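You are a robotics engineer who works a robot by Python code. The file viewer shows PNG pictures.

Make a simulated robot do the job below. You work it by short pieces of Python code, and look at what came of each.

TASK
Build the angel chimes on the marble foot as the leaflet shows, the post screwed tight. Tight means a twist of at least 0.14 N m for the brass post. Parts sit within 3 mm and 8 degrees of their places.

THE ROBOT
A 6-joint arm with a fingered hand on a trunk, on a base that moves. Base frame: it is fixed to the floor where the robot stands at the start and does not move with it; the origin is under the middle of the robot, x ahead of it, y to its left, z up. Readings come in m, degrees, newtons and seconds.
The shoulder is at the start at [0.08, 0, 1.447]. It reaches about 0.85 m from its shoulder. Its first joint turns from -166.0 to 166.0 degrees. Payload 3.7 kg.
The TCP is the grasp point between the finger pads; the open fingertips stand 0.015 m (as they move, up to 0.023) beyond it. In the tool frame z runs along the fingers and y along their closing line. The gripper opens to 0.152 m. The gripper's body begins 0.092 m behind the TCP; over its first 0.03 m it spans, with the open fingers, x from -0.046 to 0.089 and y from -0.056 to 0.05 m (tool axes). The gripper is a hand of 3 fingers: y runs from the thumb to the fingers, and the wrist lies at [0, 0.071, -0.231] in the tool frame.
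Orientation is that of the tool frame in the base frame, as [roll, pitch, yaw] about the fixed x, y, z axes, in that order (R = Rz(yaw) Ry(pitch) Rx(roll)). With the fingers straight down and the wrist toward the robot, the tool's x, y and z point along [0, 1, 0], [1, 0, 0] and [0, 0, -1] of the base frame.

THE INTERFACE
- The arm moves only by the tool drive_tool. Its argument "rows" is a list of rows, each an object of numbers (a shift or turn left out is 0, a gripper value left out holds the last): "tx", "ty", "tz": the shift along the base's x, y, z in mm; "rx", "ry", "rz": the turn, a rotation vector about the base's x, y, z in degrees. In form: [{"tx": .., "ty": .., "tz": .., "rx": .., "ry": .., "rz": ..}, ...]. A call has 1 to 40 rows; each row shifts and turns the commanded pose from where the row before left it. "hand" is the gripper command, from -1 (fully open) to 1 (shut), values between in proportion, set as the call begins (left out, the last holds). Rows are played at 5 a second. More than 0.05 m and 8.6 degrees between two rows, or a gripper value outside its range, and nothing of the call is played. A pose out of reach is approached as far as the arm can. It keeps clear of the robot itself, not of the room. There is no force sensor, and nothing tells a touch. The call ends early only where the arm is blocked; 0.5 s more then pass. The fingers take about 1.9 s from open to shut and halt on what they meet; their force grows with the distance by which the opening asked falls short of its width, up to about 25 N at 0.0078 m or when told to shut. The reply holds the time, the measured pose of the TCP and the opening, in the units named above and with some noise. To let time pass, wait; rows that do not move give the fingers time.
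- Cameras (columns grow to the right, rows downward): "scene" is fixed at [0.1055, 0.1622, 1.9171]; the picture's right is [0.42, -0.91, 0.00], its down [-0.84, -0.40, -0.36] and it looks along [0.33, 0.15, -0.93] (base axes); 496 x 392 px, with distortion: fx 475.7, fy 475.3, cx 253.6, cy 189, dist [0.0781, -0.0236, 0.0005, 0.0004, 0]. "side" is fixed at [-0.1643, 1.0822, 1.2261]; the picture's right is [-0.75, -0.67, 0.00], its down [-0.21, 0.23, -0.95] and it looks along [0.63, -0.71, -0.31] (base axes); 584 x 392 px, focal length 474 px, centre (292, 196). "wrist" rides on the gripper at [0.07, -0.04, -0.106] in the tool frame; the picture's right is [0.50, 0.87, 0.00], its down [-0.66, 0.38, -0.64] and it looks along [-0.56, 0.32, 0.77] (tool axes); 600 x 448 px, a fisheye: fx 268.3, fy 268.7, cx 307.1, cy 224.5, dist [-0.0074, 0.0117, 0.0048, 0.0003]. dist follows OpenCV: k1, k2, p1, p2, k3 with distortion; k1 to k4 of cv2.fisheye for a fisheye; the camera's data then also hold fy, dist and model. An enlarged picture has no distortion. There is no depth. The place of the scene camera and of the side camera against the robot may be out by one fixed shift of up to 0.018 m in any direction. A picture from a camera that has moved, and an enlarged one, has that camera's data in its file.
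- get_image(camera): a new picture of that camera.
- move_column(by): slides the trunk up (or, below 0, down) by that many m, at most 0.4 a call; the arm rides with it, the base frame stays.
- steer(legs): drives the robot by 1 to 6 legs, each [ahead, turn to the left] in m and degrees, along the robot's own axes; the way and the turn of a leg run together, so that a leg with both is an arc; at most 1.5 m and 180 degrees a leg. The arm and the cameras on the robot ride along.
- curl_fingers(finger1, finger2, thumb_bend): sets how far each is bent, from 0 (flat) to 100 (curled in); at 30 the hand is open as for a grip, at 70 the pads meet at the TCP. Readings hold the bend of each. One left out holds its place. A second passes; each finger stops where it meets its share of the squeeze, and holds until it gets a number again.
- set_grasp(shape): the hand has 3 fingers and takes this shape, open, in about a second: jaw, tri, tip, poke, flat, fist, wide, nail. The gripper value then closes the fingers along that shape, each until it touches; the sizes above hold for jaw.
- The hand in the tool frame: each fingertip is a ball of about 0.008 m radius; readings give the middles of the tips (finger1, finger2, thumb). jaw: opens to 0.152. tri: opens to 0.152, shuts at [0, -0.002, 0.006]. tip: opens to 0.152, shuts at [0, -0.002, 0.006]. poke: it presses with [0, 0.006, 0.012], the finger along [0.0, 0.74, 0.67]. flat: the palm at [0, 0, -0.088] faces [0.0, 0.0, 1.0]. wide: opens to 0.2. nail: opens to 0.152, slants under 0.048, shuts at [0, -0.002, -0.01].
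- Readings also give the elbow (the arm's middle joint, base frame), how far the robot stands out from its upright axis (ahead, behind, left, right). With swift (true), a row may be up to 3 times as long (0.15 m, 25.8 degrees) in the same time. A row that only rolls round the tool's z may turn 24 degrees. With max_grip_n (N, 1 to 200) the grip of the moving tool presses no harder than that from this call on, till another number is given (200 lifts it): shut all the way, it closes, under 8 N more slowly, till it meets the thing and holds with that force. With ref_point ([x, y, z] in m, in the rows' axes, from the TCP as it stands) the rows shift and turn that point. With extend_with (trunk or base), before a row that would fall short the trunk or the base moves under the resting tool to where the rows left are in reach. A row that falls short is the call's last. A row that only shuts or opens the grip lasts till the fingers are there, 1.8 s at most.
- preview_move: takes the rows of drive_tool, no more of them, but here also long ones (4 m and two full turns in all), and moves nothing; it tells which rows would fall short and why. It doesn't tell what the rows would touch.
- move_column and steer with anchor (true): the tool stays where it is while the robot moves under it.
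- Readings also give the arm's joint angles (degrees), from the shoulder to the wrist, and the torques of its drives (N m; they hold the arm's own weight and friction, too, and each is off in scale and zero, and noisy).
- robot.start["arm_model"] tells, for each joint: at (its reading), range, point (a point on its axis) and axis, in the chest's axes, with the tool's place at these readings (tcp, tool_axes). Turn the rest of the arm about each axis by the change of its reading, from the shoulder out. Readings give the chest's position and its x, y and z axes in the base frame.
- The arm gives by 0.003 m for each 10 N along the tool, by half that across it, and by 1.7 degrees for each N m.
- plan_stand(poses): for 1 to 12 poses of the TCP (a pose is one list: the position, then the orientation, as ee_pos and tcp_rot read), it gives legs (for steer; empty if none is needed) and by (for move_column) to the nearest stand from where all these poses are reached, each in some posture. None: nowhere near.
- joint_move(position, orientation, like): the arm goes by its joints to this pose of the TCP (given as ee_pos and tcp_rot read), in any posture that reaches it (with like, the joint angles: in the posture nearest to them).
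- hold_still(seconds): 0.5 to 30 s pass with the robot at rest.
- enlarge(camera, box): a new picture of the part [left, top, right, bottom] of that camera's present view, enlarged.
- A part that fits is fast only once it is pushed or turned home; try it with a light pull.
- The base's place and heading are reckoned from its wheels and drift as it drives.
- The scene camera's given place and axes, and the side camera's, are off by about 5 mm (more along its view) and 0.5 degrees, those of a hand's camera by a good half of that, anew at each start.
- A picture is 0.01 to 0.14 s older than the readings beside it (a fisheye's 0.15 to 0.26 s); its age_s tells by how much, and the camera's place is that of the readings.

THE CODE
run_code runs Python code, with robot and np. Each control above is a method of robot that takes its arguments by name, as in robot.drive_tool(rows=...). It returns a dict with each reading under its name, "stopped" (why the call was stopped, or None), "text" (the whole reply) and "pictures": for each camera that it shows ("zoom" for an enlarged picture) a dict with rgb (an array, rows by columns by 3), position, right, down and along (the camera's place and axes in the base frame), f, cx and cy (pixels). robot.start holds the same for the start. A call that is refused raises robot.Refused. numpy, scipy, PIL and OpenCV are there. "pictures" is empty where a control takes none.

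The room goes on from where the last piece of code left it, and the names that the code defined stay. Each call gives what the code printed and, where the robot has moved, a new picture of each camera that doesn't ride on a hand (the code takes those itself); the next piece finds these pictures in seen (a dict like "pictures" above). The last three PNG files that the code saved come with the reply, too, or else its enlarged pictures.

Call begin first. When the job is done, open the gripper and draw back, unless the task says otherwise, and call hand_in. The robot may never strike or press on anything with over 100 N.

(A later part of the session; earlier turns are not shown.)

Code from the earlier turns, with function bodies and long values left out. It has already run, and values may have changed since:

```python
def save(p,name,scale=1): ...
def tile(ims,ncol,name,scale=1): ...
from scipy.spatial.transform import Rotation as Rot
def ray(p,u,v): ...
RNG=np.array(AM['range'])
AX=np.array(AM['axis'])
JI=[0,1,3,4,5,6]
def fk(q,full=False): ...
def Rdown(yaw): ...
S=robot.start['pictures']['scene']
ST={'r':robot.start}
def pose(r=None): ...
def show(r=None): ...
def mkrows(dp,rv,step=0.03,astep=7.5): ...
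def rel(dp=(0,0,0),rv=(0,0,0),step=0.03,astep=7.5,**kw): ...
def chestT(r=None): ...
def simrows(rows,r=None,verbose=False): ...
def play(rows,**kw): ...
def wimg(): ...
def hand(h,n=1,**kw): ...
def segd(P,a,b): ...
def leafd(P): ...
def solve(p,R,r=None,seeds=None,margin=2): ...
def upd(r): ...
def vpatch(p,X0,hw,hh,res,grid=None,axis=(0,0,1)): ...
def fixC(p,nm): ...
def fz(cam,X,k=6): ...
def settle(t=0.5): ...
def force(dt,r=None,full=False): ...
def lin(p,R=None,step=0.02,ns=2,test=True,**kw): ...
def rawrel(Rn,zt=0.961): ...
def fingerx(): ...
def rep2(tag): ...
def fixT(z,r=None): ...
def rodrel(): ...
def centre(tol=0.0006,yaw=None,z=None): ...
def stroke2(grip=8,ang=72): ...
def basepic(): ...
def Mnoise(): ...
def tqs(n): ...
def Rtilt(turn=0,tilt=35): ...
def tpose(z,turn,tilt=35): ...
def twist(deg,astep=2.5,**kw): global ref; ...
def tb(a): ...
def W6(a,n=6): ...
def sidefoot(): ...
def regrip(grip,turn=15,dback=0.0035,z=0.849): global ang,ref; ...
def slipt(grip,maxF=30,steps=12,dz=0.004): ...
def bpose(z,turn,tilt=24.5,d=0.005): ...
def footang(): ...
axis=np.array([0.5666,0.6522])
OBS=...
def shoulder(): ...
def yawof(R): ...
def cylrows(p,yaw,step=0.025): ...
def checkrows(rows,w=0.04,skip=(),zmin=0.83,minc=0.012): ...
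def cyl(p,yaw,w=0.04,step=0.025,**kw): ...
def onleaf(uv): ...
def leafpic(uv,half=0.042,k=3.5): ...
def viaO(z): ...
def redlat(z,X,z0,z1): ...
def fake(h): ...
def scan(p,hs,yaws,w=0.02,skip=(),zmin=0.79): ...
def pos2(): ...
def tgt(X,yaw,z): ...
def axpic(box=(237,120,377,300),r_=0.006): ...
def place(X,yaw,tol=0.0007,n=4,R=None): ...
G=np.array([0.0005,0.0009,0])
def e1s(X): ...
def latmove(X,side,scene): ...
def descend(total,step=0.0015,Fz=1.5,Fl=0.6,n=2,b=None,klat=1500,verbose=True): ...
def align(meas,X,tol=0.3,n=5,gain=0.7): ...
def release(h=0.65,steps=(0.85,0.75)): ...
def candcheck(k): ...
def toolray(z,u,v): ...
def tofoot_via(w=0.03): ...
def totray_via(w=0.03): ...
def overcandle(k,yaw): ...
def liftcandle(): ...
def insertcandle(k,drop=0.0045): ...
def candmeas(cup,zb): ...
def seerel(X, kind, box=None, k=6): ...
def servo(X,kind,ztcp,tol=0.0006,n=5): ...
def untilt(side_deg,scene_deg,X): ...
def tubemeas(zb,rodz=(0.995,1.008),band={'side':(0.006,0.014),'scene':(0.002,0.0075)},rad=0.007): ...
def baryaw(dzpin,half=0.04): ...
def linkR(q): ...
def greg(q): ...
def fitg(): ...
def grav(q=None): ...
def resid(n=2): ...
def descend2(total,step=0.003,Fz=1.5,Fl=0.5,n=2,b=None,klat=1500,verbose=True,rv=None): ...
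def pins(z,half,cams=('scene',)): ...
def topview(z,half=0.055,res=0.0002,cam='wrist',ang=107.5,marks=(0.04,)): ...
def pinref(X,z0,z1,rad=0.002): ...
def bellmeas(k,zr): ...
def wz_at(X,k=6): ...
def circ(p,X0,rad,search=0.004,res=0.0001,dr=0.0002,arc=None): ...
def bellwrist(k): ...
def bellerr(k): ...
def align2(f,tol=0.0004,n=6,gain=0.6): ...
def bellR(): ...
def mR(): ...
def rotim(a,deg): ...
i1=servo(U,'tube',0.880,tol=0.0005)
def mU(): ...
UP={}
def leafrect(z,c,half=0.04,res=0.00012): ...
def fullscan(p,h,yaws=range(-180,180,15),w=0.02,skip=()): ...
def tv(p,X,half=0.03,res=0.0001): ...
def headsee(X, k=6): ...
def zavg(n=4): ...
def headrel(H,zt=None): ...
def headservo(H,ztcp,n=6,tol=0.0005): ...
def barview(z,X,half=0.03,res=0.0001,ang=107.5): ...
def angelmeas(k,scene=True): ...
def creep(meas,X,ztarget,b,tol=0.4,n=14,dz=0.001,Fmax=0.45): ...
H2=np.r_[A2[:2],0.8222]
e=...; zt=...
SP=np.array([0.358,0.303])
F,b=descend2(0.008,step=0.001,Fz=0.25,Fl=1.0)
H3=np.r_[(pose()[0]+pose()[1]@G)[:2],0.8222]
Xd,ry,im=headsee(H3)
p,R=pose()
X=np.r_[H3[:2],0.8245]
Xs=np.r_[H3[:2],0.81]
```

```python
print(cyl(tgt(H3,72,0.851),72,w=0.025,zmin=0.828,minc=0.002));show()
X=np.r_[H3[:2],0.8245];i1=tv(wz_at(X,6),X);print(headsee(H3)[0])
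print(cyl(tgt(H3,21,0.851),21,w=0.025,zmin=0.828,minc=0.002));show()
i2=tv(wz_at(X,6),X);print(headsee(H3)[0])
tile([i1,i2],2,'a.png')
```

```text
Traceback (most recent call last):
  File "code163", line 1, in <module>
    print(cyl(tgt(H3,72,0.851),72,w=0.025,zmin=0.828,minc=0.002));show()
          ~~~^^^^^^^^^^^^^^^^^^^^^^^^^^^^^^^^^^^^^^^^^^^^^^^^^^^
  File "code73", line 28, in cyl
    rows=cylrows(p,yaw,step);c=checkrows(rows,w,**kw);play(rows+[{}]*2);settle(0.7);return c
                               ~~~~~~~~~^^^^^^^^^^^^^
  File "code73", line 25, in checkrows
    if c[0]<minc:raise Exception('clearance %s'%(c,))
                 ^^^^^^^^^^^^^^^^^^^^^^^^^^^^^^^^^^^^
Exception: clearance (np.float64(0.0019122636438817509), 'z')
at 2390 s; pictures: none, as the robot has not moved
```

```python
rel([0,0,0.002]);settle();show()
print(cyl(tgt(H3,72,0.853),72,w=0.025,zmin=0.8245,minc=0.003));show()
X=np.r_[H3[:2],0.8245];i1=tv(wz_at(X,6),X);print(headsee(H3)[0])
print(cyl(tgt(H3,21,0.853),21,w=0.025,zmin=0.8245,minc=0.003));show()
i2=tv(wz_at(X,6),X);print(headsee(H3)[0])
tile([i1,i2],2,'a.png')
```

```text
t 2390.7 p [0.3567, 0.3026, 0.8549] rot [-180.0, 0.0, 123.9] w 0.0256 q [22.7, 21.9, 0.0, 56.5, -29.5, -105.7, -48.6] chest [-0.0605, 0.4266, 1.4762] base [-0.064, 0.4247, 9.0]
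(np.float64(0.009019575226576815), 'z')
t 2393.5 p [0.3574, 0.3014, 0.8516] rot [179.7, 0.1, 72.2] w 0.0256 q [30.3, 28.9, 0.0, 43.7, -2.3, -112.2, -3.3] chest [-0.0605, 0.4266, 1.4762] base [-0.064, 0.4247, 9.0]
[0.3576 0.3008 0.8222]
(np.float64(0.007651855187014278), 'z')
t 2396.2 p [0.3565, 0.3047, 0.8536] rot [-179.7, 0.2, 21.0] w 0.0256 q [37.9, 23.4, 0.0, 53.5, 26.0, -107.9, 41.7] chest [-0.0605, 0.4266, 1.4762] base [-0.064, 0.4247, 9.0]
[0.3568 0.3016 0.8222]
at 2396 s; pictures: scene, side, a.png
```

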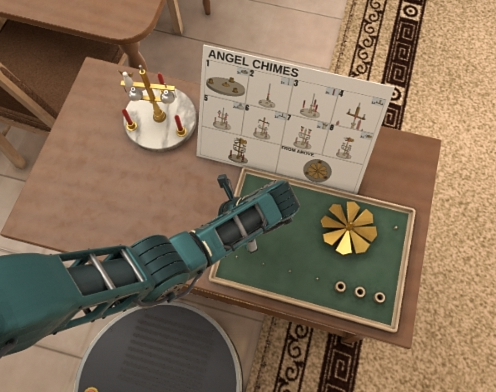

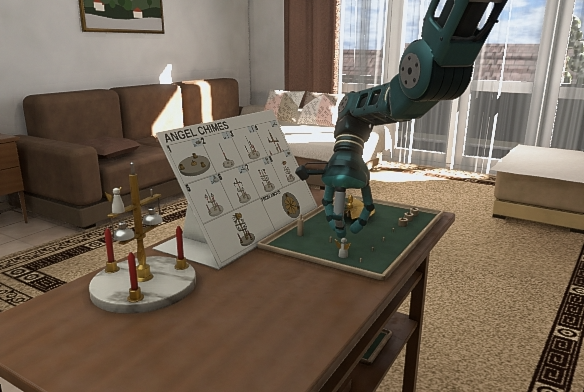

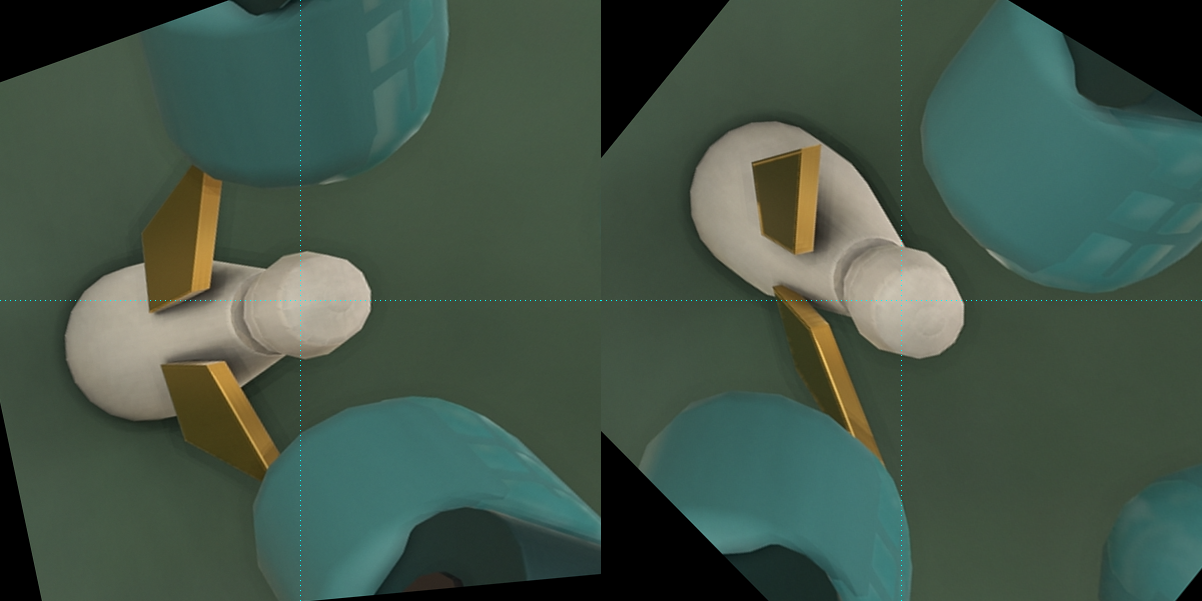

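```python
H3[:2]=[0.357,0.3018]
e,im=headrel(H3);print(e)
p,R=pose();rel([e[0]*0.7,e[1]*0.7,0.834-p[2]],[0,0,0],step=0.005);settle(0.6)
for it in range(4):
    im=headservo(H3,0.8289,n=4,tol=0.0006)
    zt=zavg(3)[2];e,im=headrel(H3,zt)
    if np.linalg.norm(e)<0.0007 and -0.0007<zt-0.8289<0.0008:break
print(e,zt)
assert np.linalg.norm(e)<0.0009 and abs(zt-0.8289)<0.001
b=resid(4)
hand(1,12,max_grip_n=5);settle();show();print(force(resid(3)-b))
rel([0,0,0.020],step=0.004);settle();show()
p,R=pose();X=np.r_[H3[:2],0.825];Xw=p+R@(G+[0,0,0.0045])
tile([vpatch(fz('side',X),X,0.035,0.035,0.0001,0.005)[0],barview(wz_at(Xw,4),Xw,ang=191.5)],2,'a.png')
```

```text
[-0.0006 -0.0026]
  head [-0.31 -0.56] dz -5.70
  head [-0.66  0.59] dz -2.50
  head [ 0.03 -0.34] dz 0.57
[ 0.     -0.0003] 0.8283333333333335
t 2412.2 p [0.3551, 0.3027, 0.8283] rot [-179.7, 0.2, 21.0] w 0.0093 q [38.1, 26.7, 0.0, 42.1, 24.9, -100.6, 37.8] chest [-0.0605, 0.4266, 1.4762] base [-0.064, 0.4247, 9.0]
[-0.0394  0.0371 -0.0482]
t 2415.8 p [0.3549, 0.3032, 0.8498] rot [-179.7, 0.2, 21.0] w 0.009 q [38.2, 24.0, 0.0, 51.6, 25.6, -106.9, 40.8] chest [-0.0605, 0.4266, 1.4762] base [-0.064, 0.4247, 9.0]
at 2416 s; pictures: scene, side, a.png
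```

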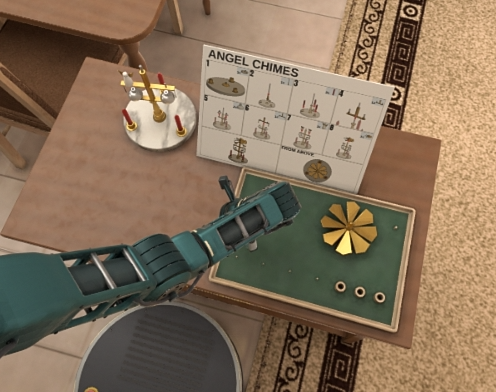

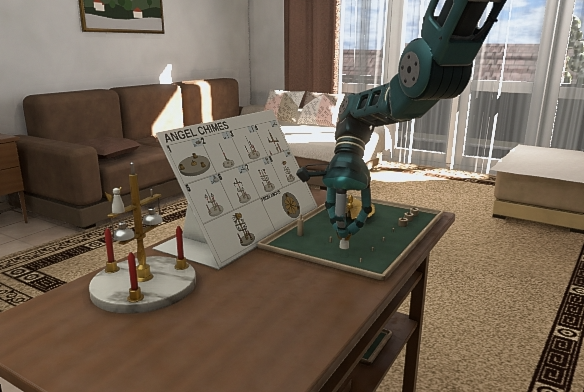

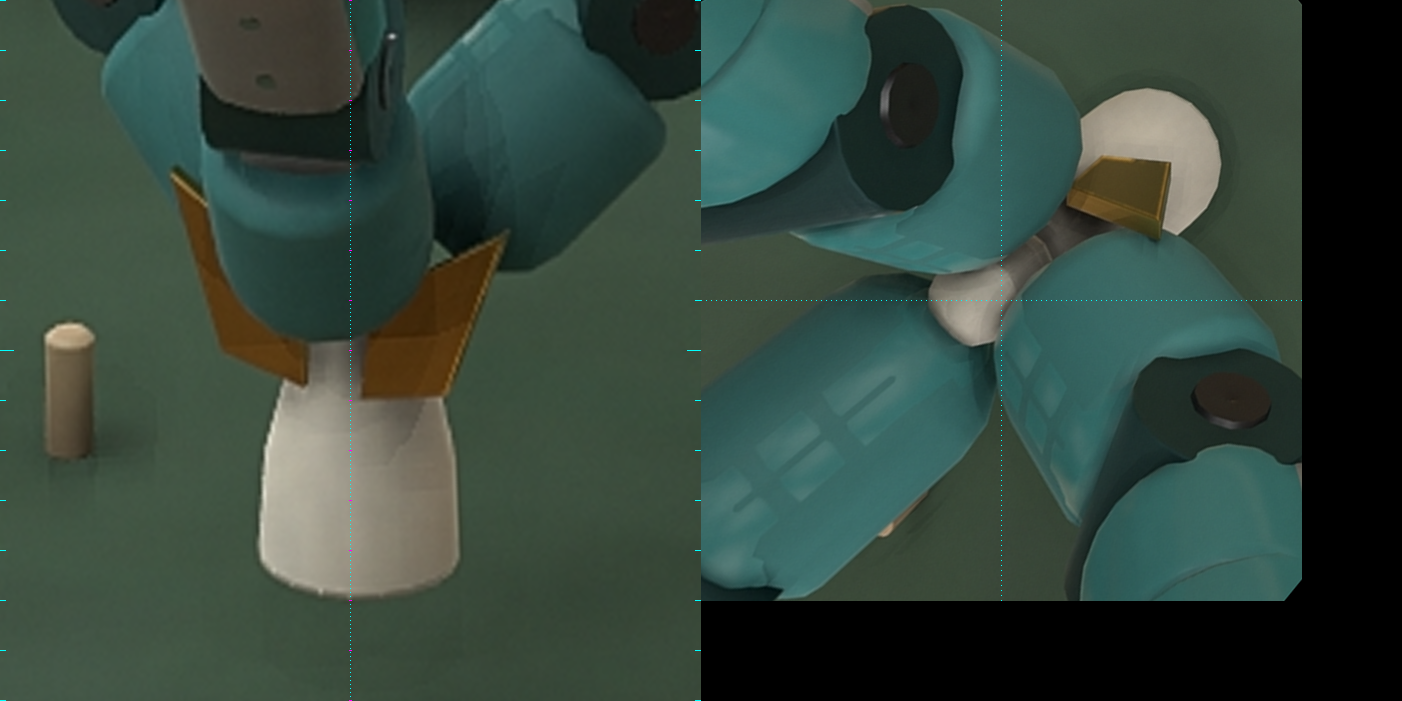

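```python
P_,ims2,o2=pinref(UP['R'],0.948,0.957);print(P_,o2);UP['R']=P_.copy()
print(cyl(tgt(H3,-30,0.875),-30,w=0.012,zmin=0.80))
print(cyl([0.40,0.36,0.95],-62,w=0.012))
upd(robot.move_column(by=1.36-ST['r']['chest position'][2],anchor=True));settle();show()
print(cyl([0.47,0.50,1.02],-62,w=0.012))
print(cyl([0.535,0.58,1.03],-62,w=0.012));show()
save(wimg(),'w.png');tile(ims2,2,'a.png')
```

```text
[0.5808 0.6097 0.96  ] [-0.3   0.35]
(np.float64(0.03278573165512633), 'z')
(np.float64(0.039726733992736296), 'z')
t 2424.4 p [0.4001, 0.3609, 0.9495] rot [-179.9, -0.3, -61.7] w 0.0 q [28.3, 13.9, 0.0, 116.2, 28.5, -99.1, 145.0] chest [-0.0604, 0.4258, 1.3622] base [-0.064, 0.4247, 9.0]
(np.float64(0.1096883973920817), 'z')
(np.float64(0.04512839022154348), 'post')
t 2429.8 p [0.5325, 0.5806, 1.0299] rot [179.9, -0.2, -62.2] w 0.0 q [-4.6, 39.2, 0.0, 90.8, 8.8, -90.9, 169.1] chest [-0.0604, 0.4258, 1.3622] base [-0.064, 0.4247, 9.0]
at 2430 s; pictures: scene, side, w.png, a.png
```

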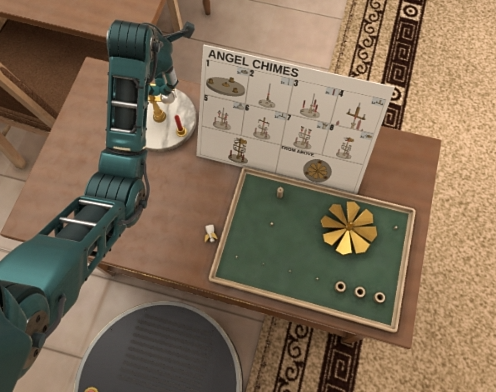

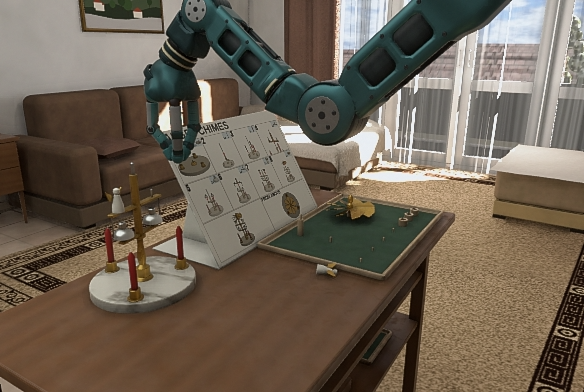

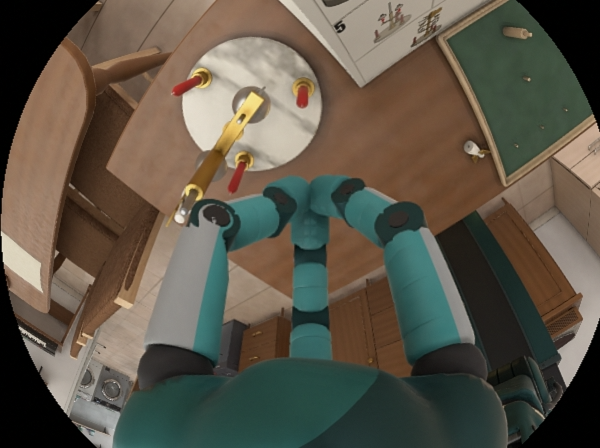

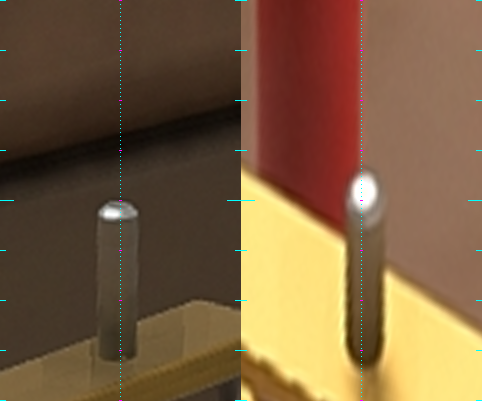

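```python
o_,d_=ray(fixC(S,'scene'),210,234);Xs=o_+d_*((0.785-o_[2])/d_[2]);print(Xs)
zs_=fz('side',Xs);zc_=fz('scene',Xs);zw=wz_at(Xs,6)
tile([zs_,zc_,zw],3,'a.png')
save(tv(zc_,Xs,half=0.05,res=0.00014),'t.png')
```

```text
[0.3382 0.3887 0.785 ]
at 2430 s; pictures: a.png, t.png
```

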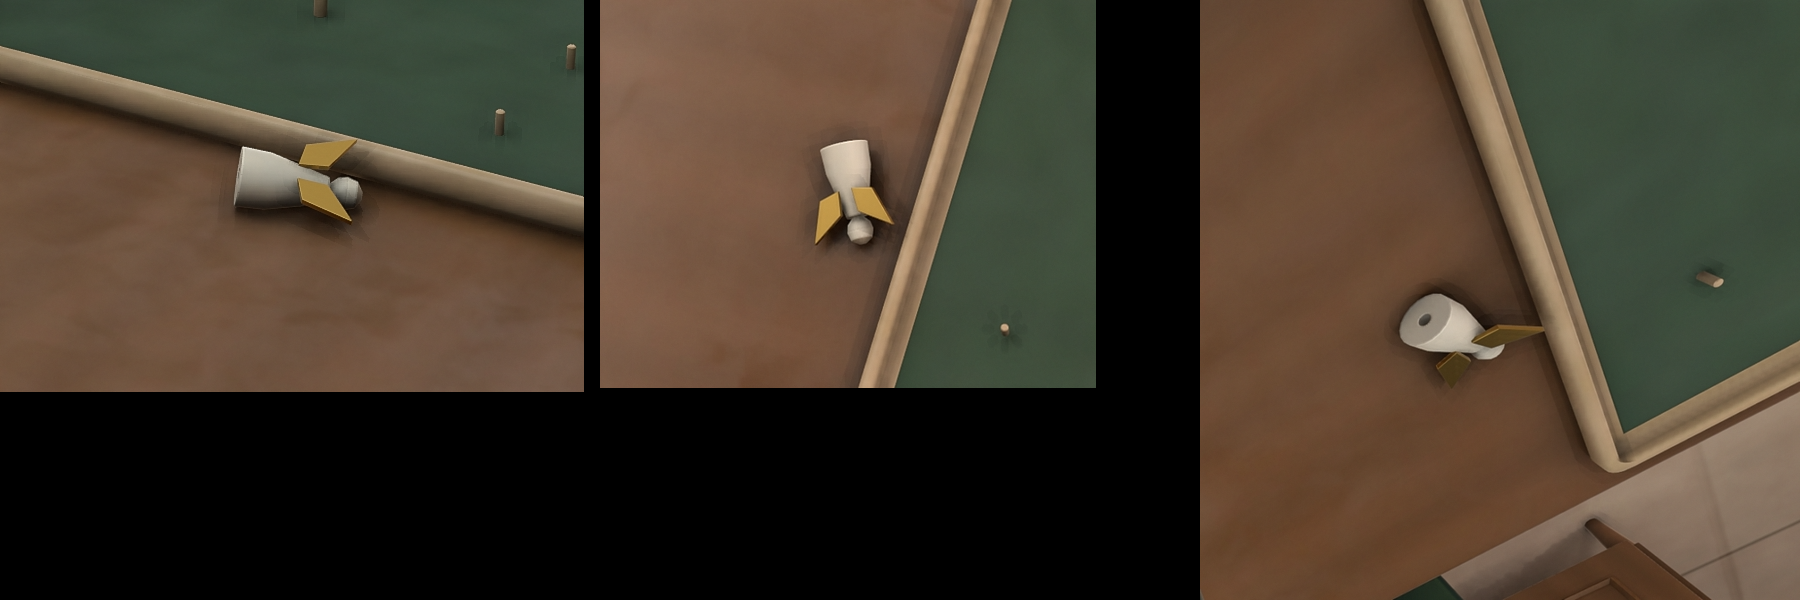

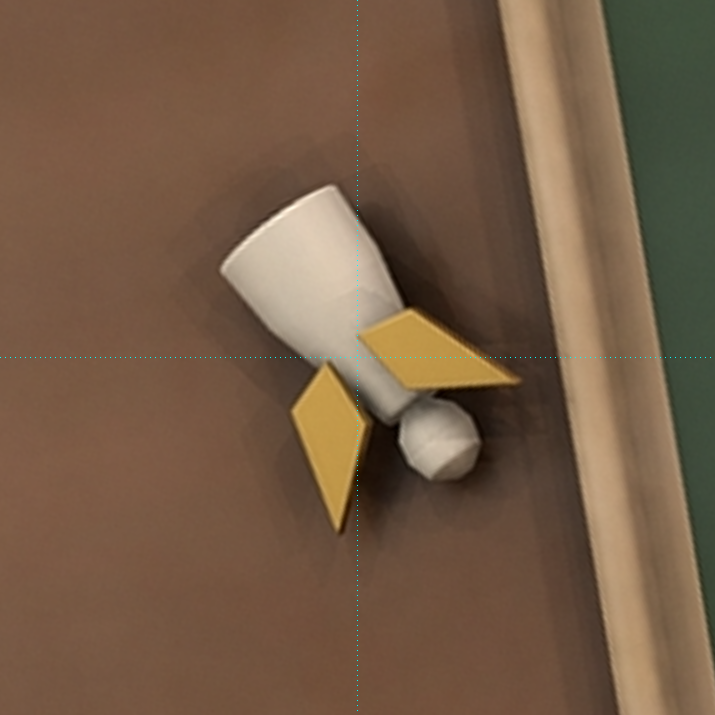

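```python
print(cyl([0.42,0.46,0.96],-47,w=0.012));hand(0.6,4)
ims=[]
for tb in(75,85,100):
    r=upd(robot.curl_fingers(finger1=55,finger2=55,thumb_bend=tb));r=settle(1.0);print(r['bend'],r['fingertips'])
    p,R=pose();X=p+[0,0,0.035];ims.append(vpatch(fz('side',X,4),X,0.075,0.07,0.00025,0.01)[0])
tile(ims,3,'a.png');save(wimg(),'w.png')
```

```text
(np.float64(0.05605566654951172), 'post')
[55.0, 55.0, 75.0] [[0.0322, 0.0176, 0.0059], [-0.0318, 0.0177, 0.0057], [-0.0001, 0.0003, 0.0026]]
[55.0, 55.0, 85.0] [[0.0322, 0.0176, 0.0059], [-0.0318, 0.0177, 0.0057], [0.0001, 0.0101, -0.0064]]
[55.0, 55.0, 100.0] [[0.0322, 0.0176, 0.0059], [-0.0318, 0.0177, 0.0057], [-0.0002, 0.023, -0.0185]]
at 2441 s; pictures: scene, side, a.png, w.png
```

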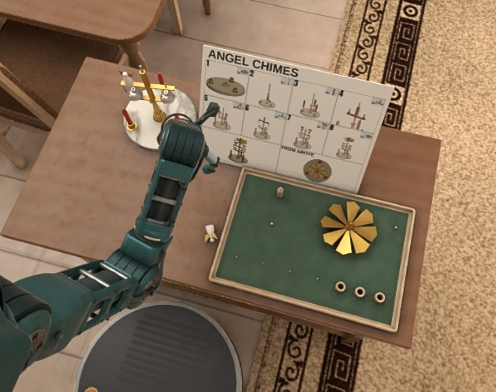

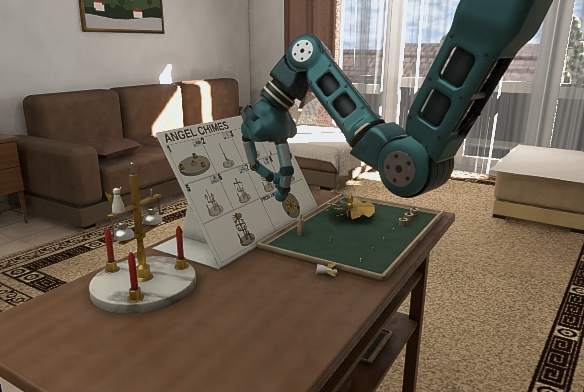

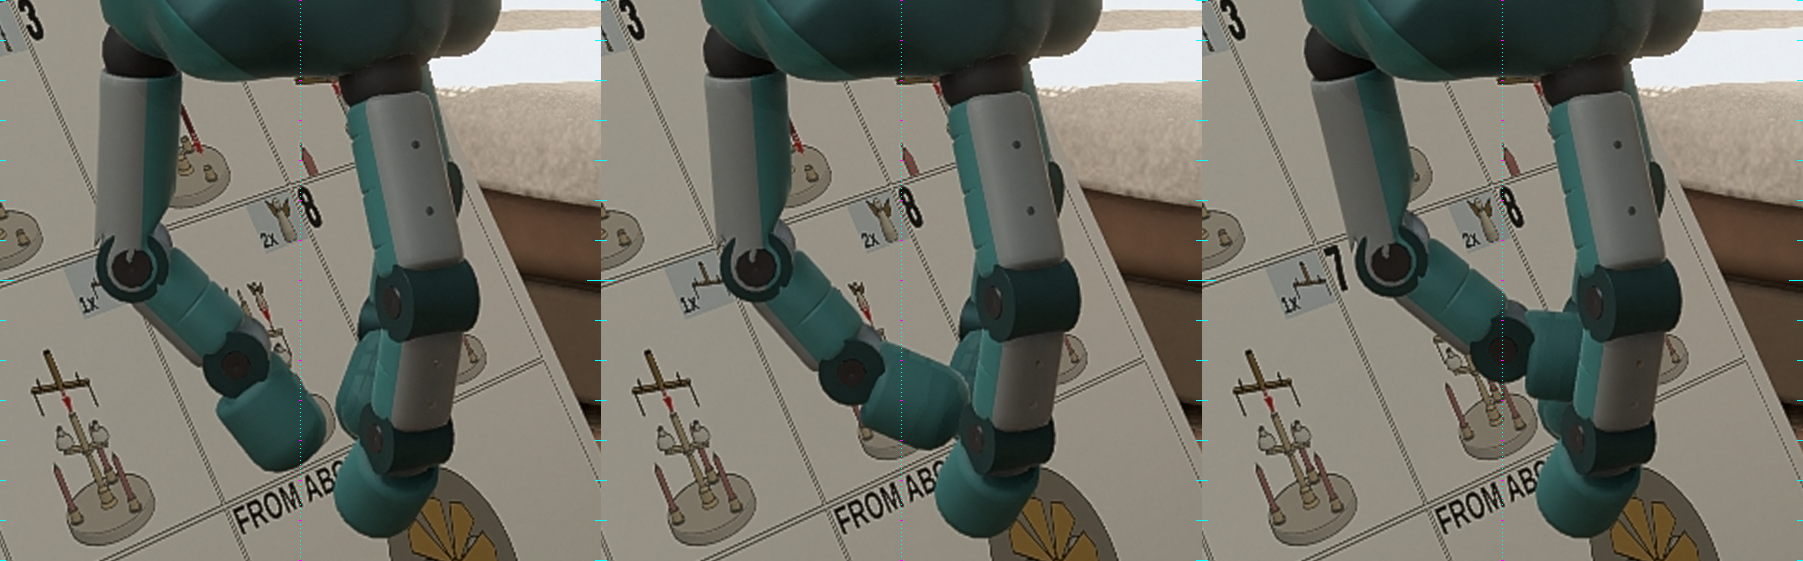

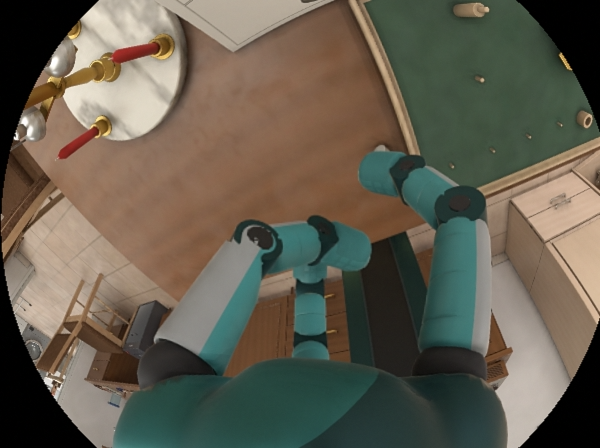

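```python
ims=[]
for tb in(30,0):
    r=upd(robot.curl_fingers(finger1=63,finger2=63,thumb_bend=tb));r=settle(1.0);print(r['bend'],r['fingertips'])
    p,R=pose();X=p+[0,0,0.035]+R@[0,-0.04,0];ims.append(vpatch(fz('side',X,3),X,0.11,0.07,0.00025,0.01)[0])
tile(ims,2,'a.png')
for f in(60,65,67):
    r=upd(robot.curl_fingers(finger1=f,finger2=f));r=settle(0.6);print(r['bend'],r['fingertips'])
X0=np.array([0.3266,0.3771,0.785]);rays=[]
VW={}
for nm,z in(('scene',fz('scene',X0)),('side',fz('side',X0)),('wrist',wz_at(X0,6))):VW[nm]=z
tile([VW['scene'],VW['side'],VW['wrist']],3,'b.png')
```

```text
[63.0, 63.0, 70.0] [[0.0191, 0.0106, 0.0055], [-0.0188, 0.0104, 0.0063], [-0.0007, -0.0095, 0.0083]]
[63.0, 63.0, 63.0] [[0.0191, 0.0106, 0.0055], [-0.0188, 0.0104, 0.0063], [-0.0001, -0.0507, 0.0162]]
[60.0, 60.0, 30.0] [[0.0228, 0.0139, 0.0064], [-0.0229, 0.0143, 0.0052], [-0.0003, -0.0864, 0.0082]]
[65.0, 65.0, 15.0] [[0.0164, 0.0086, 0.0064], [-0.0163, 0.0085, 0.0062], [0.0004, -0.1153, -0.0123]]
[67.0, 67.0, 1.0] [[0.0116, 0.0072, 0.0057], [-0.0123, 0.0077, 0.0059], [-0.0003, -0.1244, -0.021]]
at 2451 s; pictures: scene, side, a.png, b.png
```

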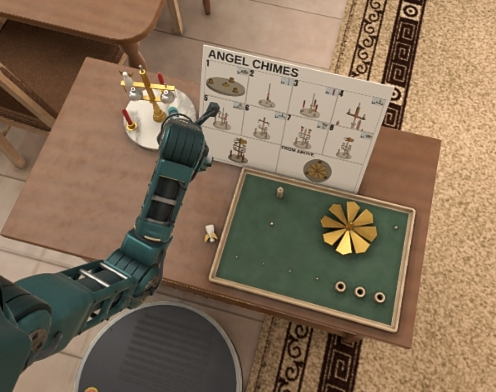

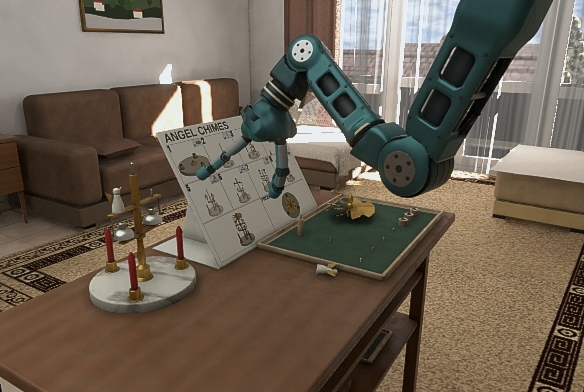

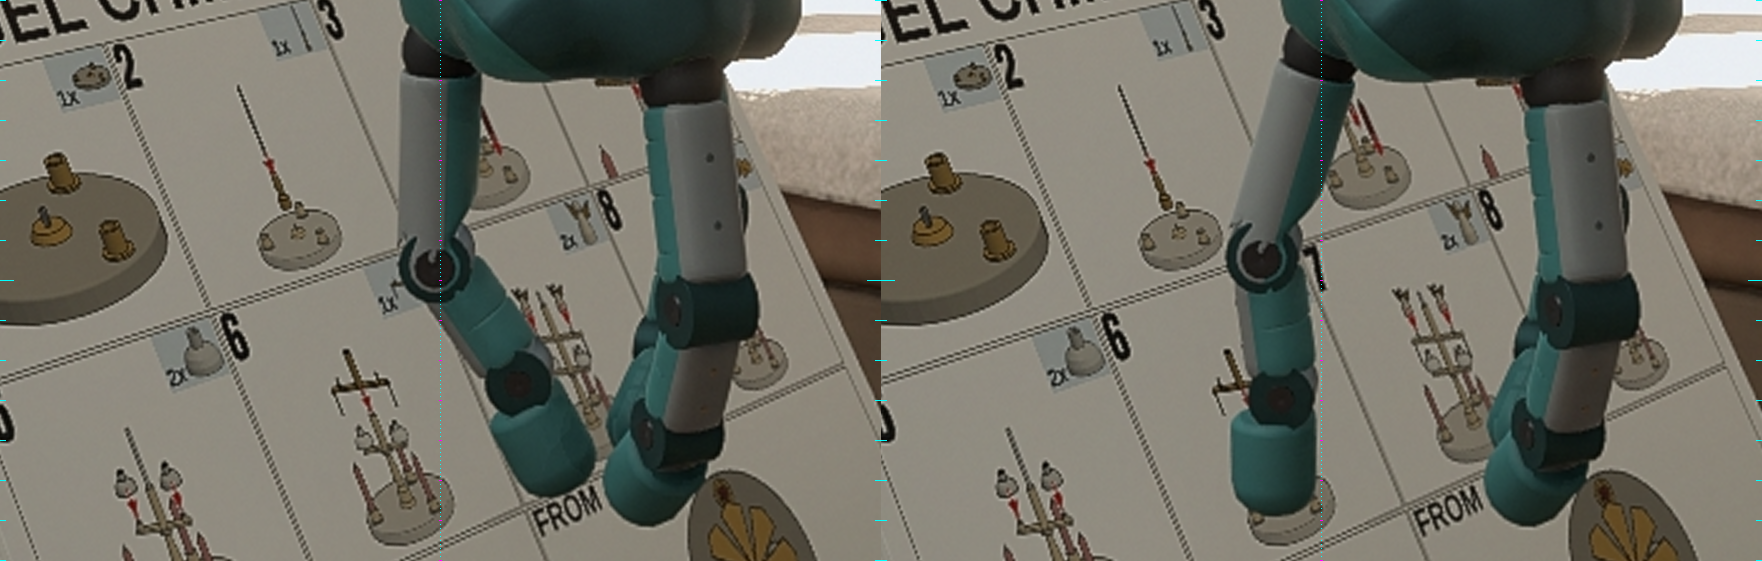

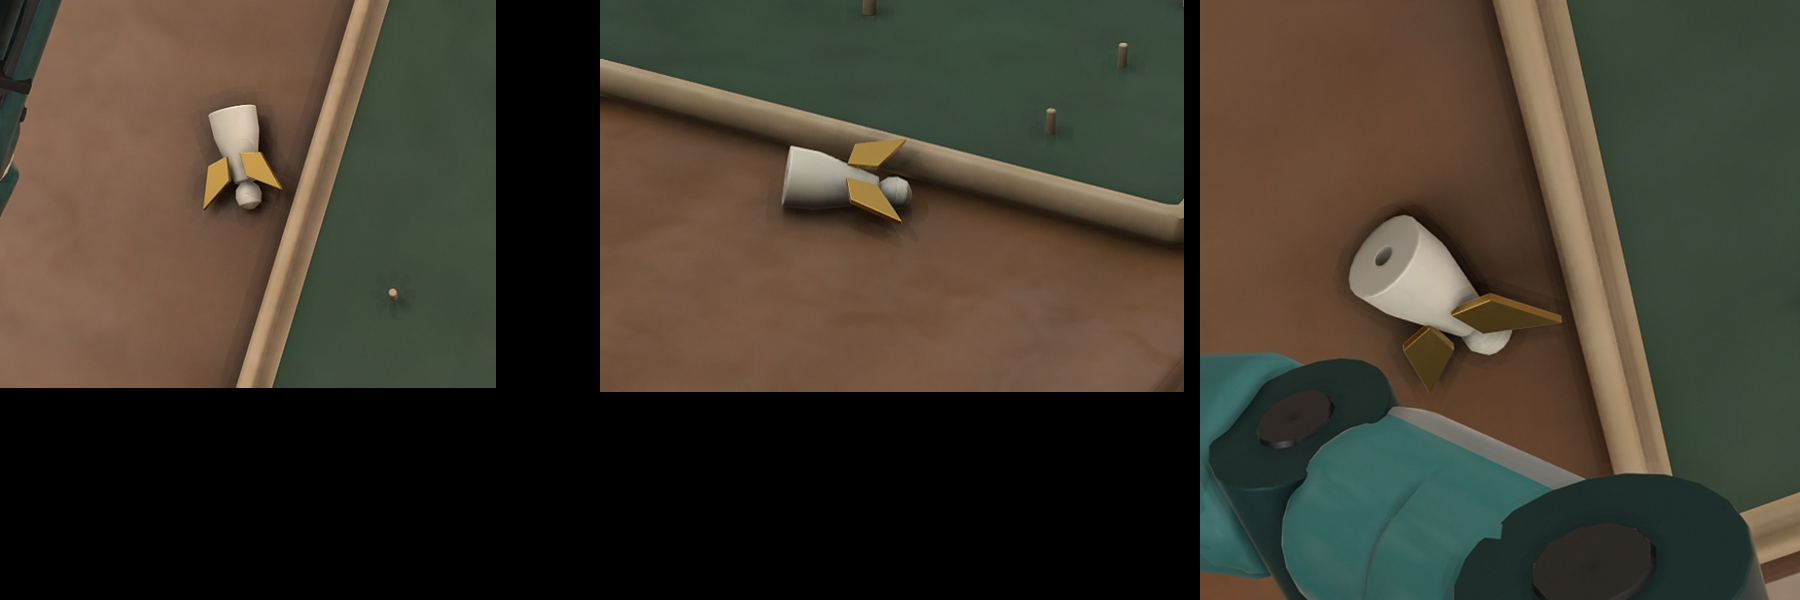

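```python
def tri(obs):
    rs=[ray(VW[k],*uv) for k,uv in obs.items()];rs=[(o,d/np.linalg.norm(d)) for o,d in rs]
    M=sum(np.eye(3)-np.outer(d,d) for o,d in rs);v=sum((np.eye(3)-np.outer(d,d))@o for o,d in rs);X=np.linalg.solve(M,v)
    return X,[round(1000*np.linalg.norm(np.cross(X-o,d)),2) for o,d in rs]
def onz(z_,uv,z):
    o,d=ray(z_,*uv);return o+d*((z-o[2])/d[2])
print('head',tri({'scene':(248,196),'side':(297,191)}))
print('tipL',tri({'scene':(204,209),'side':(300,220),'wrist':(230,392)}))
print('tipR',tri({'scene':(281,189),'side':(306,140),'wrist':(361,319)}))
print('hole',tri({'side':(186,176),'wrist':(183,256)}))
# rim: outer silhouette in the scene view, top silhouette in the side view
for z in(0.78,0.785,0.79,0.795):
    a=[onz(VW['scene'],uv,z) for uv in((355,0),(237,387))];b_=[onz(VW['side'],uv,z) for uv in((0,60),(560,197))];c=[onz(VW['side'],uv,z) for uv in((0,93),(560,237))]
    f=lambda L:np.interp(0.35,sorted([L[0][0],L[1][0]]),[q[1] for q in sorted(L,key=lambda q:q[0])])
    print(z,'scene outer y %.4f side top y %.4f side bottom y %.4f'%(f(a),f(b_),f(c)),np.degrees(np.arctan2(*(a[0]-a[1])[1::-1])))
Sx=fixC(S,'scene')
for uv in((1,236),(86,58),(100,262),(200,287),(437,345)):print(uv,onz(Sx,uv,0.778))
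```

```text
head (array([0.3253, 0.3763, 0.7866]), [np.float64(0.63), np.float64(0.63)])
tipL (array([0.3126, 0.3902, 0.7867]), [np.float64(0.8), np.float64(1.21), np.float64(1.57)])
tipR (array([0.3308, 0.3625, 0.7992]), [np.float64(0.96), np.float64(1.21), np.float64(1.59)])
hole (array([0.3532, 0.3971, 0.791 ]), [np.float64(1.23), np.float64(1.23)])
0.78 scene outer y 0.3627 side top y 0.3282 side bottom y 0.3543 9.765724735850998
0.785 scene outer y 0.3620 side top y 0.3378 side bottom y 0.3636 9.765724735851004
0.79 scene outer y 0.3612 side top y 0.3475 side bottom y 0.3728 9.765724735851
0.795 scene outer y 0.3604 side top y 0.3571 side bottom y 0.3821 9.765724735851002
(1, 236) [0.1258 0.8465 0.778 ]
(86, 58) [0.653  0.9385 0.778 ]
(100, 262) [0.1688 0.5974 0.778 ]
(200, 287) [0.2151 0.3532 0.778 ]
(437, 345) [ 0.3258 -0.1818  0.778 ]
at 2451 s; pictures: none, as the robot has not moved
```

```python
ZT=0.781
zE=fz('scene',np.array([0.20,0.45,ZT]),3);save(tv(zE,np.array([0.20,0.45,ZT]),half=0.15,res=0.0005),'t.png')
PP=np.array([0,0.0100,0.006])   # pinch point in the tool frame
def Rt(yaw,al):  # al>0: tool +y side low
    R=Rdown(yaw);return R@Rot.from_rotvec([np.radians(al),0,0]).as_matrix()
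print(Rt(90,30)[:,1],Rt(90,30)[:,2])
def hs2(thumb0=True):
    S_=[]
    for ang in(30,150):
        u=np.array([np.cos(np.radians(ang)),np.sin(np.radians(ang)),0]);ez=np.array([0,0,1.])
        J=[u*0.022+0.006*ez,u*0.037-0.011*ez,u*0.054-0.041*ez,u*0.04-0.092*ez]
        for a,b_,n in zip(J,J[1:],(3,3,4)):
            for t in np.linspace(0,1,n,endpoint=False):S_.append((*(a+(b_-a)*t),0.0094 if(a is J[0] and t==0) else 0.0115))
    for t in np.linspace(0,1,10):S_.append((0,-0.04-0.084*t,-0.092+0.071*t,0.0115))
    S_+=[(0,0,-0.125,0.04),(0.03,0.017,-0.112,0.026),(-0.03,0.017,-0.112,0.026),(0,-0.033,-0.112,0.026),(0.07,-0.04,-0.115,0.024),(0.045,-0.026,-0.12,0.025),(0,0.026,-0.177,0.04),(0,0.071,-0.231,0.055)]
    return np.array(S_)
HS=hs2();nE=np.array([np.cos(np.radians(10.3)),np.sin(np.radians(10.3))]);E0=np.array([0.2151,0.3532])
OBS['rim']=(np.array([0.24,0.3375,0.7894]),np.array([0.53,0.3875,0.7894]),0.005)
def clear2(q,r=None):
    c,C=chestT(r);T,ax,pt=fk(q,True);p=c+C@T[:3,3];R=C@T[:3,:3]
    P=HS[:,:3]@R.T+p;rad=HS[:,3];pw=pt@C.T+c
    A=[pw[2]+(pw[4]-pw[2])*t for t in np.linspace(0,1,6)]+[pw[1]+(pw[2]-pw[1])*t for t in np.linspace(0,1,6)]
    P=np.vstack([P,A]);rad=np.r_[rad,[0.06]*6,[0.075]*6]
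    d={k:(segd(P,a,b_)-rad-rr_).min() for k,(a,b_,rr_) in OBS.items()};d['leaf']=(leafd(P)-rad).min()
    s=(P[:,:2]-E0)@nE;h=P[:,2]-ZT;dt=np.where(s>0,h,np.hypot(s,np.maximum(h,0)))-rad
    m=np.ones(len(P),bool);m[[0,1,2,3,10,11,12,13]]=False
    d['table']=dt[m].min();d['foot']=(np.hypot(np.maximum(0,np.linalg.norm(P[:,:2]-axis,axis=1)-0.1),np.maximum(0,P[:,2]-0.82))-rad).min()
    k=min(d,key=d.get);return round(d[k]*1000,1),k,round(dt[~m].min()*1000,1)
def tryp(X,yaw,al,hs=(1.36,1.42,1.47)):
    R=Rt(yaw,al);p=np.array(X)-R@PP;az=np.degrees(np.arctan2(p[1]-0.438,p[0]-0.018));k=(az-90-yaw)%360;out=[]
    for h in hs:
        r=fake(h);sd=[[9-az,q2,0,70,-s5*np.sin(np.radians(k)),-70,np.clip(k-180,-150,150)] for s5 in(25,70) for q2 in(0,30)]
        for q in solve(p,R,r=r,seeds=sd):out.append('   h %.2f %s %s'%(h,q.round(0).astype(int),clear2(q,r)))
    print(X,yaw,al);print('\n'.join(out))
tryp([0.3500,0.3948,0.791],126.8,0,hs=(1.42,1.45,1.47))
tryp([0.245,0.60,0.791],100,-45);tryp([0.255,0.55,0.791],100,-45)
for y in(160,175,190):tryp([0.34,0.48,0.792],y,50,hs=(1.30,1.36,1.42))
```

```text
[ 0.866 -0.    -0.5  ] [-0.5    0.    -0.866]
[0.35, 0.3948, 0.791] 126.8 0
   h 1.42 [  10   16    0   66  -25 -113  -41] (np.float64(1.7), 'rim', np.float64(-3.4))
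   h 1.45 [  10   18    0   55  -24 -106  -38] (np.float64(1.7), 'rim', np.float64(-3.4))
   h 1.47 [  10   21    0   46  -24 -100  -35] (np.float64(1.7), 'rim', np.float64(-3.4))
[0.245, 0.6, 0.791] 100 -45
   h 1.36 [-44 -21   0 113  -3 -88  43] (np.float64(21.6), 'table', np.float64(-2.7))
   h 1.42 [-44 -19   0  98  -4 -76  44] (np.float64(21.6), 'table', np.float64(-2.7))
   h 1.47 [-44 -15   0  83  -4 -65  45] (np.float64(21.6), 'table', np.float64(-2.7))
[0.255, 0.55, 0.791] 100 -45
   h 1.36 [-29 -26   0 116  -2 -86  28] (np.float64(21.6), 'table', np.float64(-2.7))
   h 1.42 [-29 -23   0 101  -2 -73  29] (np.float64(21.6), 'table', np.float64(-2.7))
   h 1.47 [-29 -20   0  87  -3 -63  29] (np.float64(21.6), 'table', np.float64(-2.7))
[0.34, 0.48, 0.792] 160 50

[0.34, 0.48, 0.792] 175 50

[0.34, 0.48, 0.792] 190 50
at 2451 s; pictures: t.png
```

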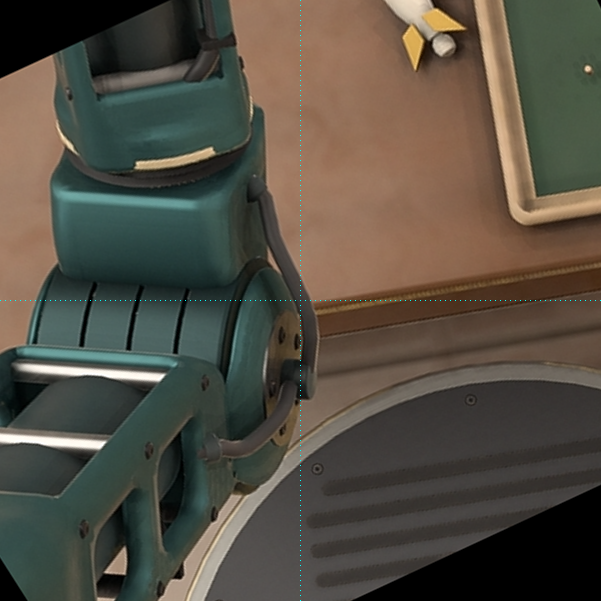

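```python
E0=np.array([0.212,0.3532]);nE=np.array([np.cos(np.radians(9.6)),np.sin(np.radians(9.6))])
def tryp2(X,yaw,al,h):
    R=Rt(yaw,al);p=np.array(X)-R@PP;az=np.degrees(np.arctan2(p[1]-0.438,p[0]-0.018));r=fake(h)
    sd=[[9-az+d1,q2,0,70,s5,q6,q7] for d1,s5,q7 in((-35,-90,-110),(-35,-120,-60),(35,90,110),(35,120,60)) for q2 in(10,) for q6 in(-80,-40)]
    return [(q.round(0).astype(int).tolist(),clear2(q,r)[:2]) for q in solve(p,R,r=r,seeds=sd)]
for X in([0.34,0.48,0.792],[0.42,0.47,0.792]):
    for y in(175,190,205,220,235):
        for h in(1.25,1.35,1.42):print(X[:2],y,h,tryp2(X,y,50,h))
```

```text
[0.34, 0.48] 175 1.25 []
[0.34, 0.48] 175 1.35 []
[0.34, 0.48] 175 1.42 []
[0.34, 0.48] 190 1.25 []
[0.34, 0.48] 190 1.35 []
[0.34, 0.48] 190 1.42 []
[0.34, 0.48] 205 1.25 [([-37, 6, 0, 89, -92, -111, -95], (np.float64(4.2), 'table'))]
[0.34, 0.48] 205 1.35 [([-37, 11, 0, 59, -82, -110, -68], (np.float64(4.2), 'table'))]
[0.34, 0.48] 205 1.42 []
[0.34, 0.48] 220 1.25 [([-40, -4, 0, 99, -91, -99, -96], (np.float64(4.2), 'table'))]
[0.34, 0.48] 220 1.35 [([-40, 0, 0, 73, -87, -99, -73], (np.float64(4.2), 'table'))]
[0.34, 0.48] 220 1.42 [([-40, 10, 0, 41, -84, -97, -50], (np.float64(4.2), 'table'))]
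[0.34, 0.48] 235 1.25 [([-41, -13, 0, 108, -90, -85, -95], (np.float64(4.2), 'table'))]
[0.34, 0.48] 235 1.35 [([-41, -9, 0, 83, -91, -85, -73], (np.float64(4.2), 'table'))]
[0.34, 0.48] 235 1.42 [([-41, -2, 0, 56, -93, -86, -55], (np.float64(4.2), 'table'))]
[0.42, 0.47] 175 1.25 []
[0.42, 0.47] 175 1.35 []
[0.42, 0.47] 175 1.42 []
[0.42, 0.47] 190 1.25 []
[0.42, 0.47] 190 1.35 []
[0.42, 0.47] 190 1.42 []
[0.42, 0.47] 205 1.25 [([-28, 15, 0, 76, -90, -102, -91], (np.float64(4.2), 'table'))]
[0.42, 0.47] 205 1.35 [([-28, 24, 0, 38, -84, -100, -61], (np.float64(4.2), 'table'))]
[0.42, 0.47] 205 1.42 []
[0.42, 0.47] 220 1.25 [([-28, 5, 0, 89, -90, -88, -94], (np.float64(4.2), 'table'))]
[0.42, 0.47] 220 1.35 [([-28, 10, 0, 60, -91, -88, -70], (np.float64(4.2), 'table'))]
[0.42, 0.47] 220 1.42 []
[0.42, 0.47] 235 1.25 [([-26, -5, 0, 100, -88, -71, -96], (np.float64(4.2), 'table'))]
[0.42, 0.47] 235 1.35 [([-26, -1, 0, 74, -96, -71, -72], (np.float64(4.2), 'table'))]
[0.42, 0.47] 235 1.42 [([-26, 9, 0, 42, -102, -75, -50], (np.float64(4.2), 'table'))]
at 2451 s; pictures: none, as the robot has not moved
```

```python
def pstate():
    p,R=pose();x=R[:,0];yaw=np.degrees(np.arctan2(x[1],x[0]));al=np.degrees(np.arcsin(-R[2,1]));return p+R@PP,yaw,al
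def tprows(X,yaw,al,step=0.015,astep=5):
    X0,y0,a0=pstate();y0+=360*round((yaw-y0)/360);X=np.array(X,float)
    n=int(np.ceil(max(np.linalg.norm(X-X0)/step,abs(yaw-y0)/astep,abs(al-a0)/astep,1)));pp,Rp=pose();rows=[]
    for i in range(1,n+1):
        t=i/n;Rn=Rt(y0+(yaw-y0)*t,a0+(al-a0)*t);pn=X0+(X-X0)*t-Rn@PP
        rows+=mkrows(pn-pp,np.degrees(Rot.from_matrix(Rn@Rp.T).as_rotvec()),0.045,8.3);pp,Rp=pn,Rn
    return rows
def tp(X,yaw,al,minc=5,go=True,**kw):
    rows=tprows(X,yaw,al,**kw);o=simrows(rows)
    bad=[i for i,(ok,q) in enumerate(o) if not ok or any(not(RNG[j,0]+1<q[j]<RNG[j,1]-1) for j in JI) or q[3]<12]
    if bad:raise Exception('IK fails at rows %s of %d: %s'%(bad,len(rows),o[bad[0]][1].round(0)))
    c=min(clear2(q) for ok,q in o)
    if c[0]<minc:raise Exception('clearance %s'%(c,))
    if len(rows)<=40:
        t=robot.preview_move(rows=rows)['text']
        if 'every row is in reach' not in t:raise Exception(t)
    if go:
        r=play(rows+[{}]*2)
        if r['stopped']:raise Exception('stopped '+str(r['stopped']))
        settle(0.7)
    return c,o[-1][1].round(0)
upd(robot.curl_fingers(finger1=61,finger2=61,thumb_bend=0));print(settle()['fingertips'])
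print(tp([0.35,0.47,0.92],-40,0))
upd(robot.move_column(by=1.465-ST['r']['chest position'][2],anchor=True));settle();show()
print(tp([0.34,0.46,0.825],10,0))
print(tp([0.34,0.45,0.822],126.8,0));show()
AX=np.array([np.cos(np.radians(36.8)),np.sin(np.radians(36.8)),0]);HD=np.array([0.3253,0.3763,0.7866])
PX=HD+0.0295*AX+[0,0,0.0044];print(PX)
print(tp(np.r_[PX[:2],0.825],126.8,0));show()
tile([wz_at(PX,3),fz('side',PX+[0,0,0.015])],2,'a.png')
```

```text
[[0.0195, 0.0117, 0.0057], [-0.0194, 0.0111, 0.0067], [-0.0003, -0.1244, -0.021]]
((np.float64(82.9), 'upbar', np.float64(153.7)), array([ 12.,   5.,   0., 122.,  31., -99., 140.]))
t 2457.7 p [0.3581, 0.4766, 0.9255] rot [180.0, 0.3, -40.1] w 0.1165 q [12.2, -0.2, 0.0, 104.9, 31.5, -79.8, 128.4] chest [-0.0615, 0.4263, 1.4653] base [-0.064, 0.4247, 9.0]
((np.float64(55.0), 'table', np.float64(30.1)), array([ 16.,   8.,   0.,  75.,  38., -94.,  72.]))
Traceback (most recent call last):
  File "code173", line 28, in <module>
    print(tp([0.34,0.45,0.822],126.8,0));show()
          ~~^^^^^^^^^^^^^^^^^^^^^^^^^^^
  File "code173", line 13, in tp
    if bad:raise Exception('IK fails at rows %s of %d: %s'%(bad,len(rows),o[bad[0]][1].round(0)))
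           ^^^^^^^^^^^^^^^^^^^^^^^^^^^^^^^^^^^^^^^^^^^^^^^^^^^^^^^^^^^^^^^^^^^^^^^^^^^^^^^^^^^^^^
Exception: IK fails at rows [10, 11, 12, 13, 14, 15, 16, 17, 18, 19, 20, 21, 22] of 24: [  11.   16.    0.   63.   17. -115.   27.]
at 2461 s; pictures: scene, side
```

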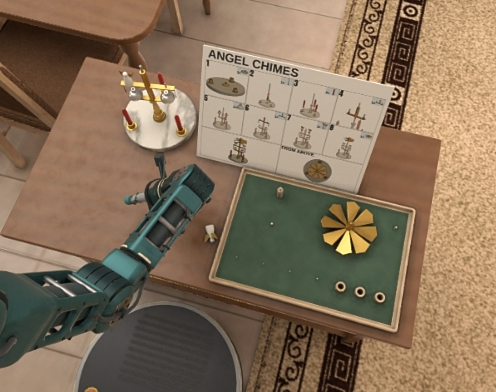

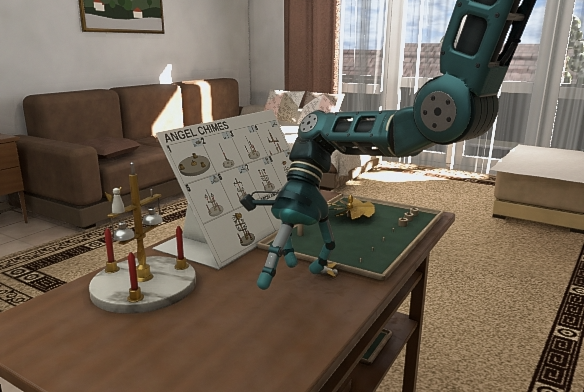

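```python
upd(robot.move_column(by=1.479-ST['r']['chest position'][2],anchor=True));settle()
print(tp([0.355,0.46,0.828],40,-8))
print(tp([0.355,0.45,0.828],126.8,-8));show()
AX=np.array([np.cos(np.radians(36.8)),np.sin(np.radians(36.8)),0]);HD=np.array([0.3253,0.3763,0.7866])
PX=HD+0.0295*AX+[0,0,0.0044];print(PX)
print(tp(np.r_[PX[:2],0.825],126.8,0));show()
tile([wz_at(PX,3),fz('side',PX+[0,0,0.015])],2,'a.png')
```

```text
((np.float64(40.5), 'table', np.float64(34.7)), array([   9.,   11.,    0.,   69.,   25., -101.,   50.]))
((np.float64(35.8), 'rim', np.float64(35.6)), array([   5.,   13.,    0.,   67.,  -17., -107.,  -34.]))
t 2469.7 p [0.3469, 0.4407, 0.8318] rot [172.0, 0.4, 127.0] w 0.1169 q [4.9, 12.5, 0.0, 67.1, -17.7, -106.6, -33.5] chest [-0.0608, 0.4247, 1.4795] base [-0.064, 0.4247, 9.0]
[0.3489 0.394  0.791 ]
Traceback (most recent call last):
  File "code174", line 6, in <module>
    print(tp(np.r_[PX[:2],0.825],126.8,0));show()
          ~~^^^^^^^^^^^^^^^^^^^^^^^^^^^^^
  File "code173", line 11, in tp
    rows=tprows(X,yaw,al,**kw);o=simrows(rows)
                                 ~~~~~~~^^^^^^
  File "code9", line 6, in simrows
    Tq=fk(q);off=C.T@(p-c)-Tq[:3,3]
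  File "code5", line 14, in fk
    ax.append(T[:3,:3]@AX[j]);pt.append(T[:3,:3]@PT[j]+T[:3,3])
              ~~~~~~~~^~~~~~
ValueError: matmul: Input operand 1 does not have enough dimensions (has 0, gufunc core with signature (n?,k),(k,m?)->(n?,m?) requires 1)
at 2470 s; pictures: scene, side
```

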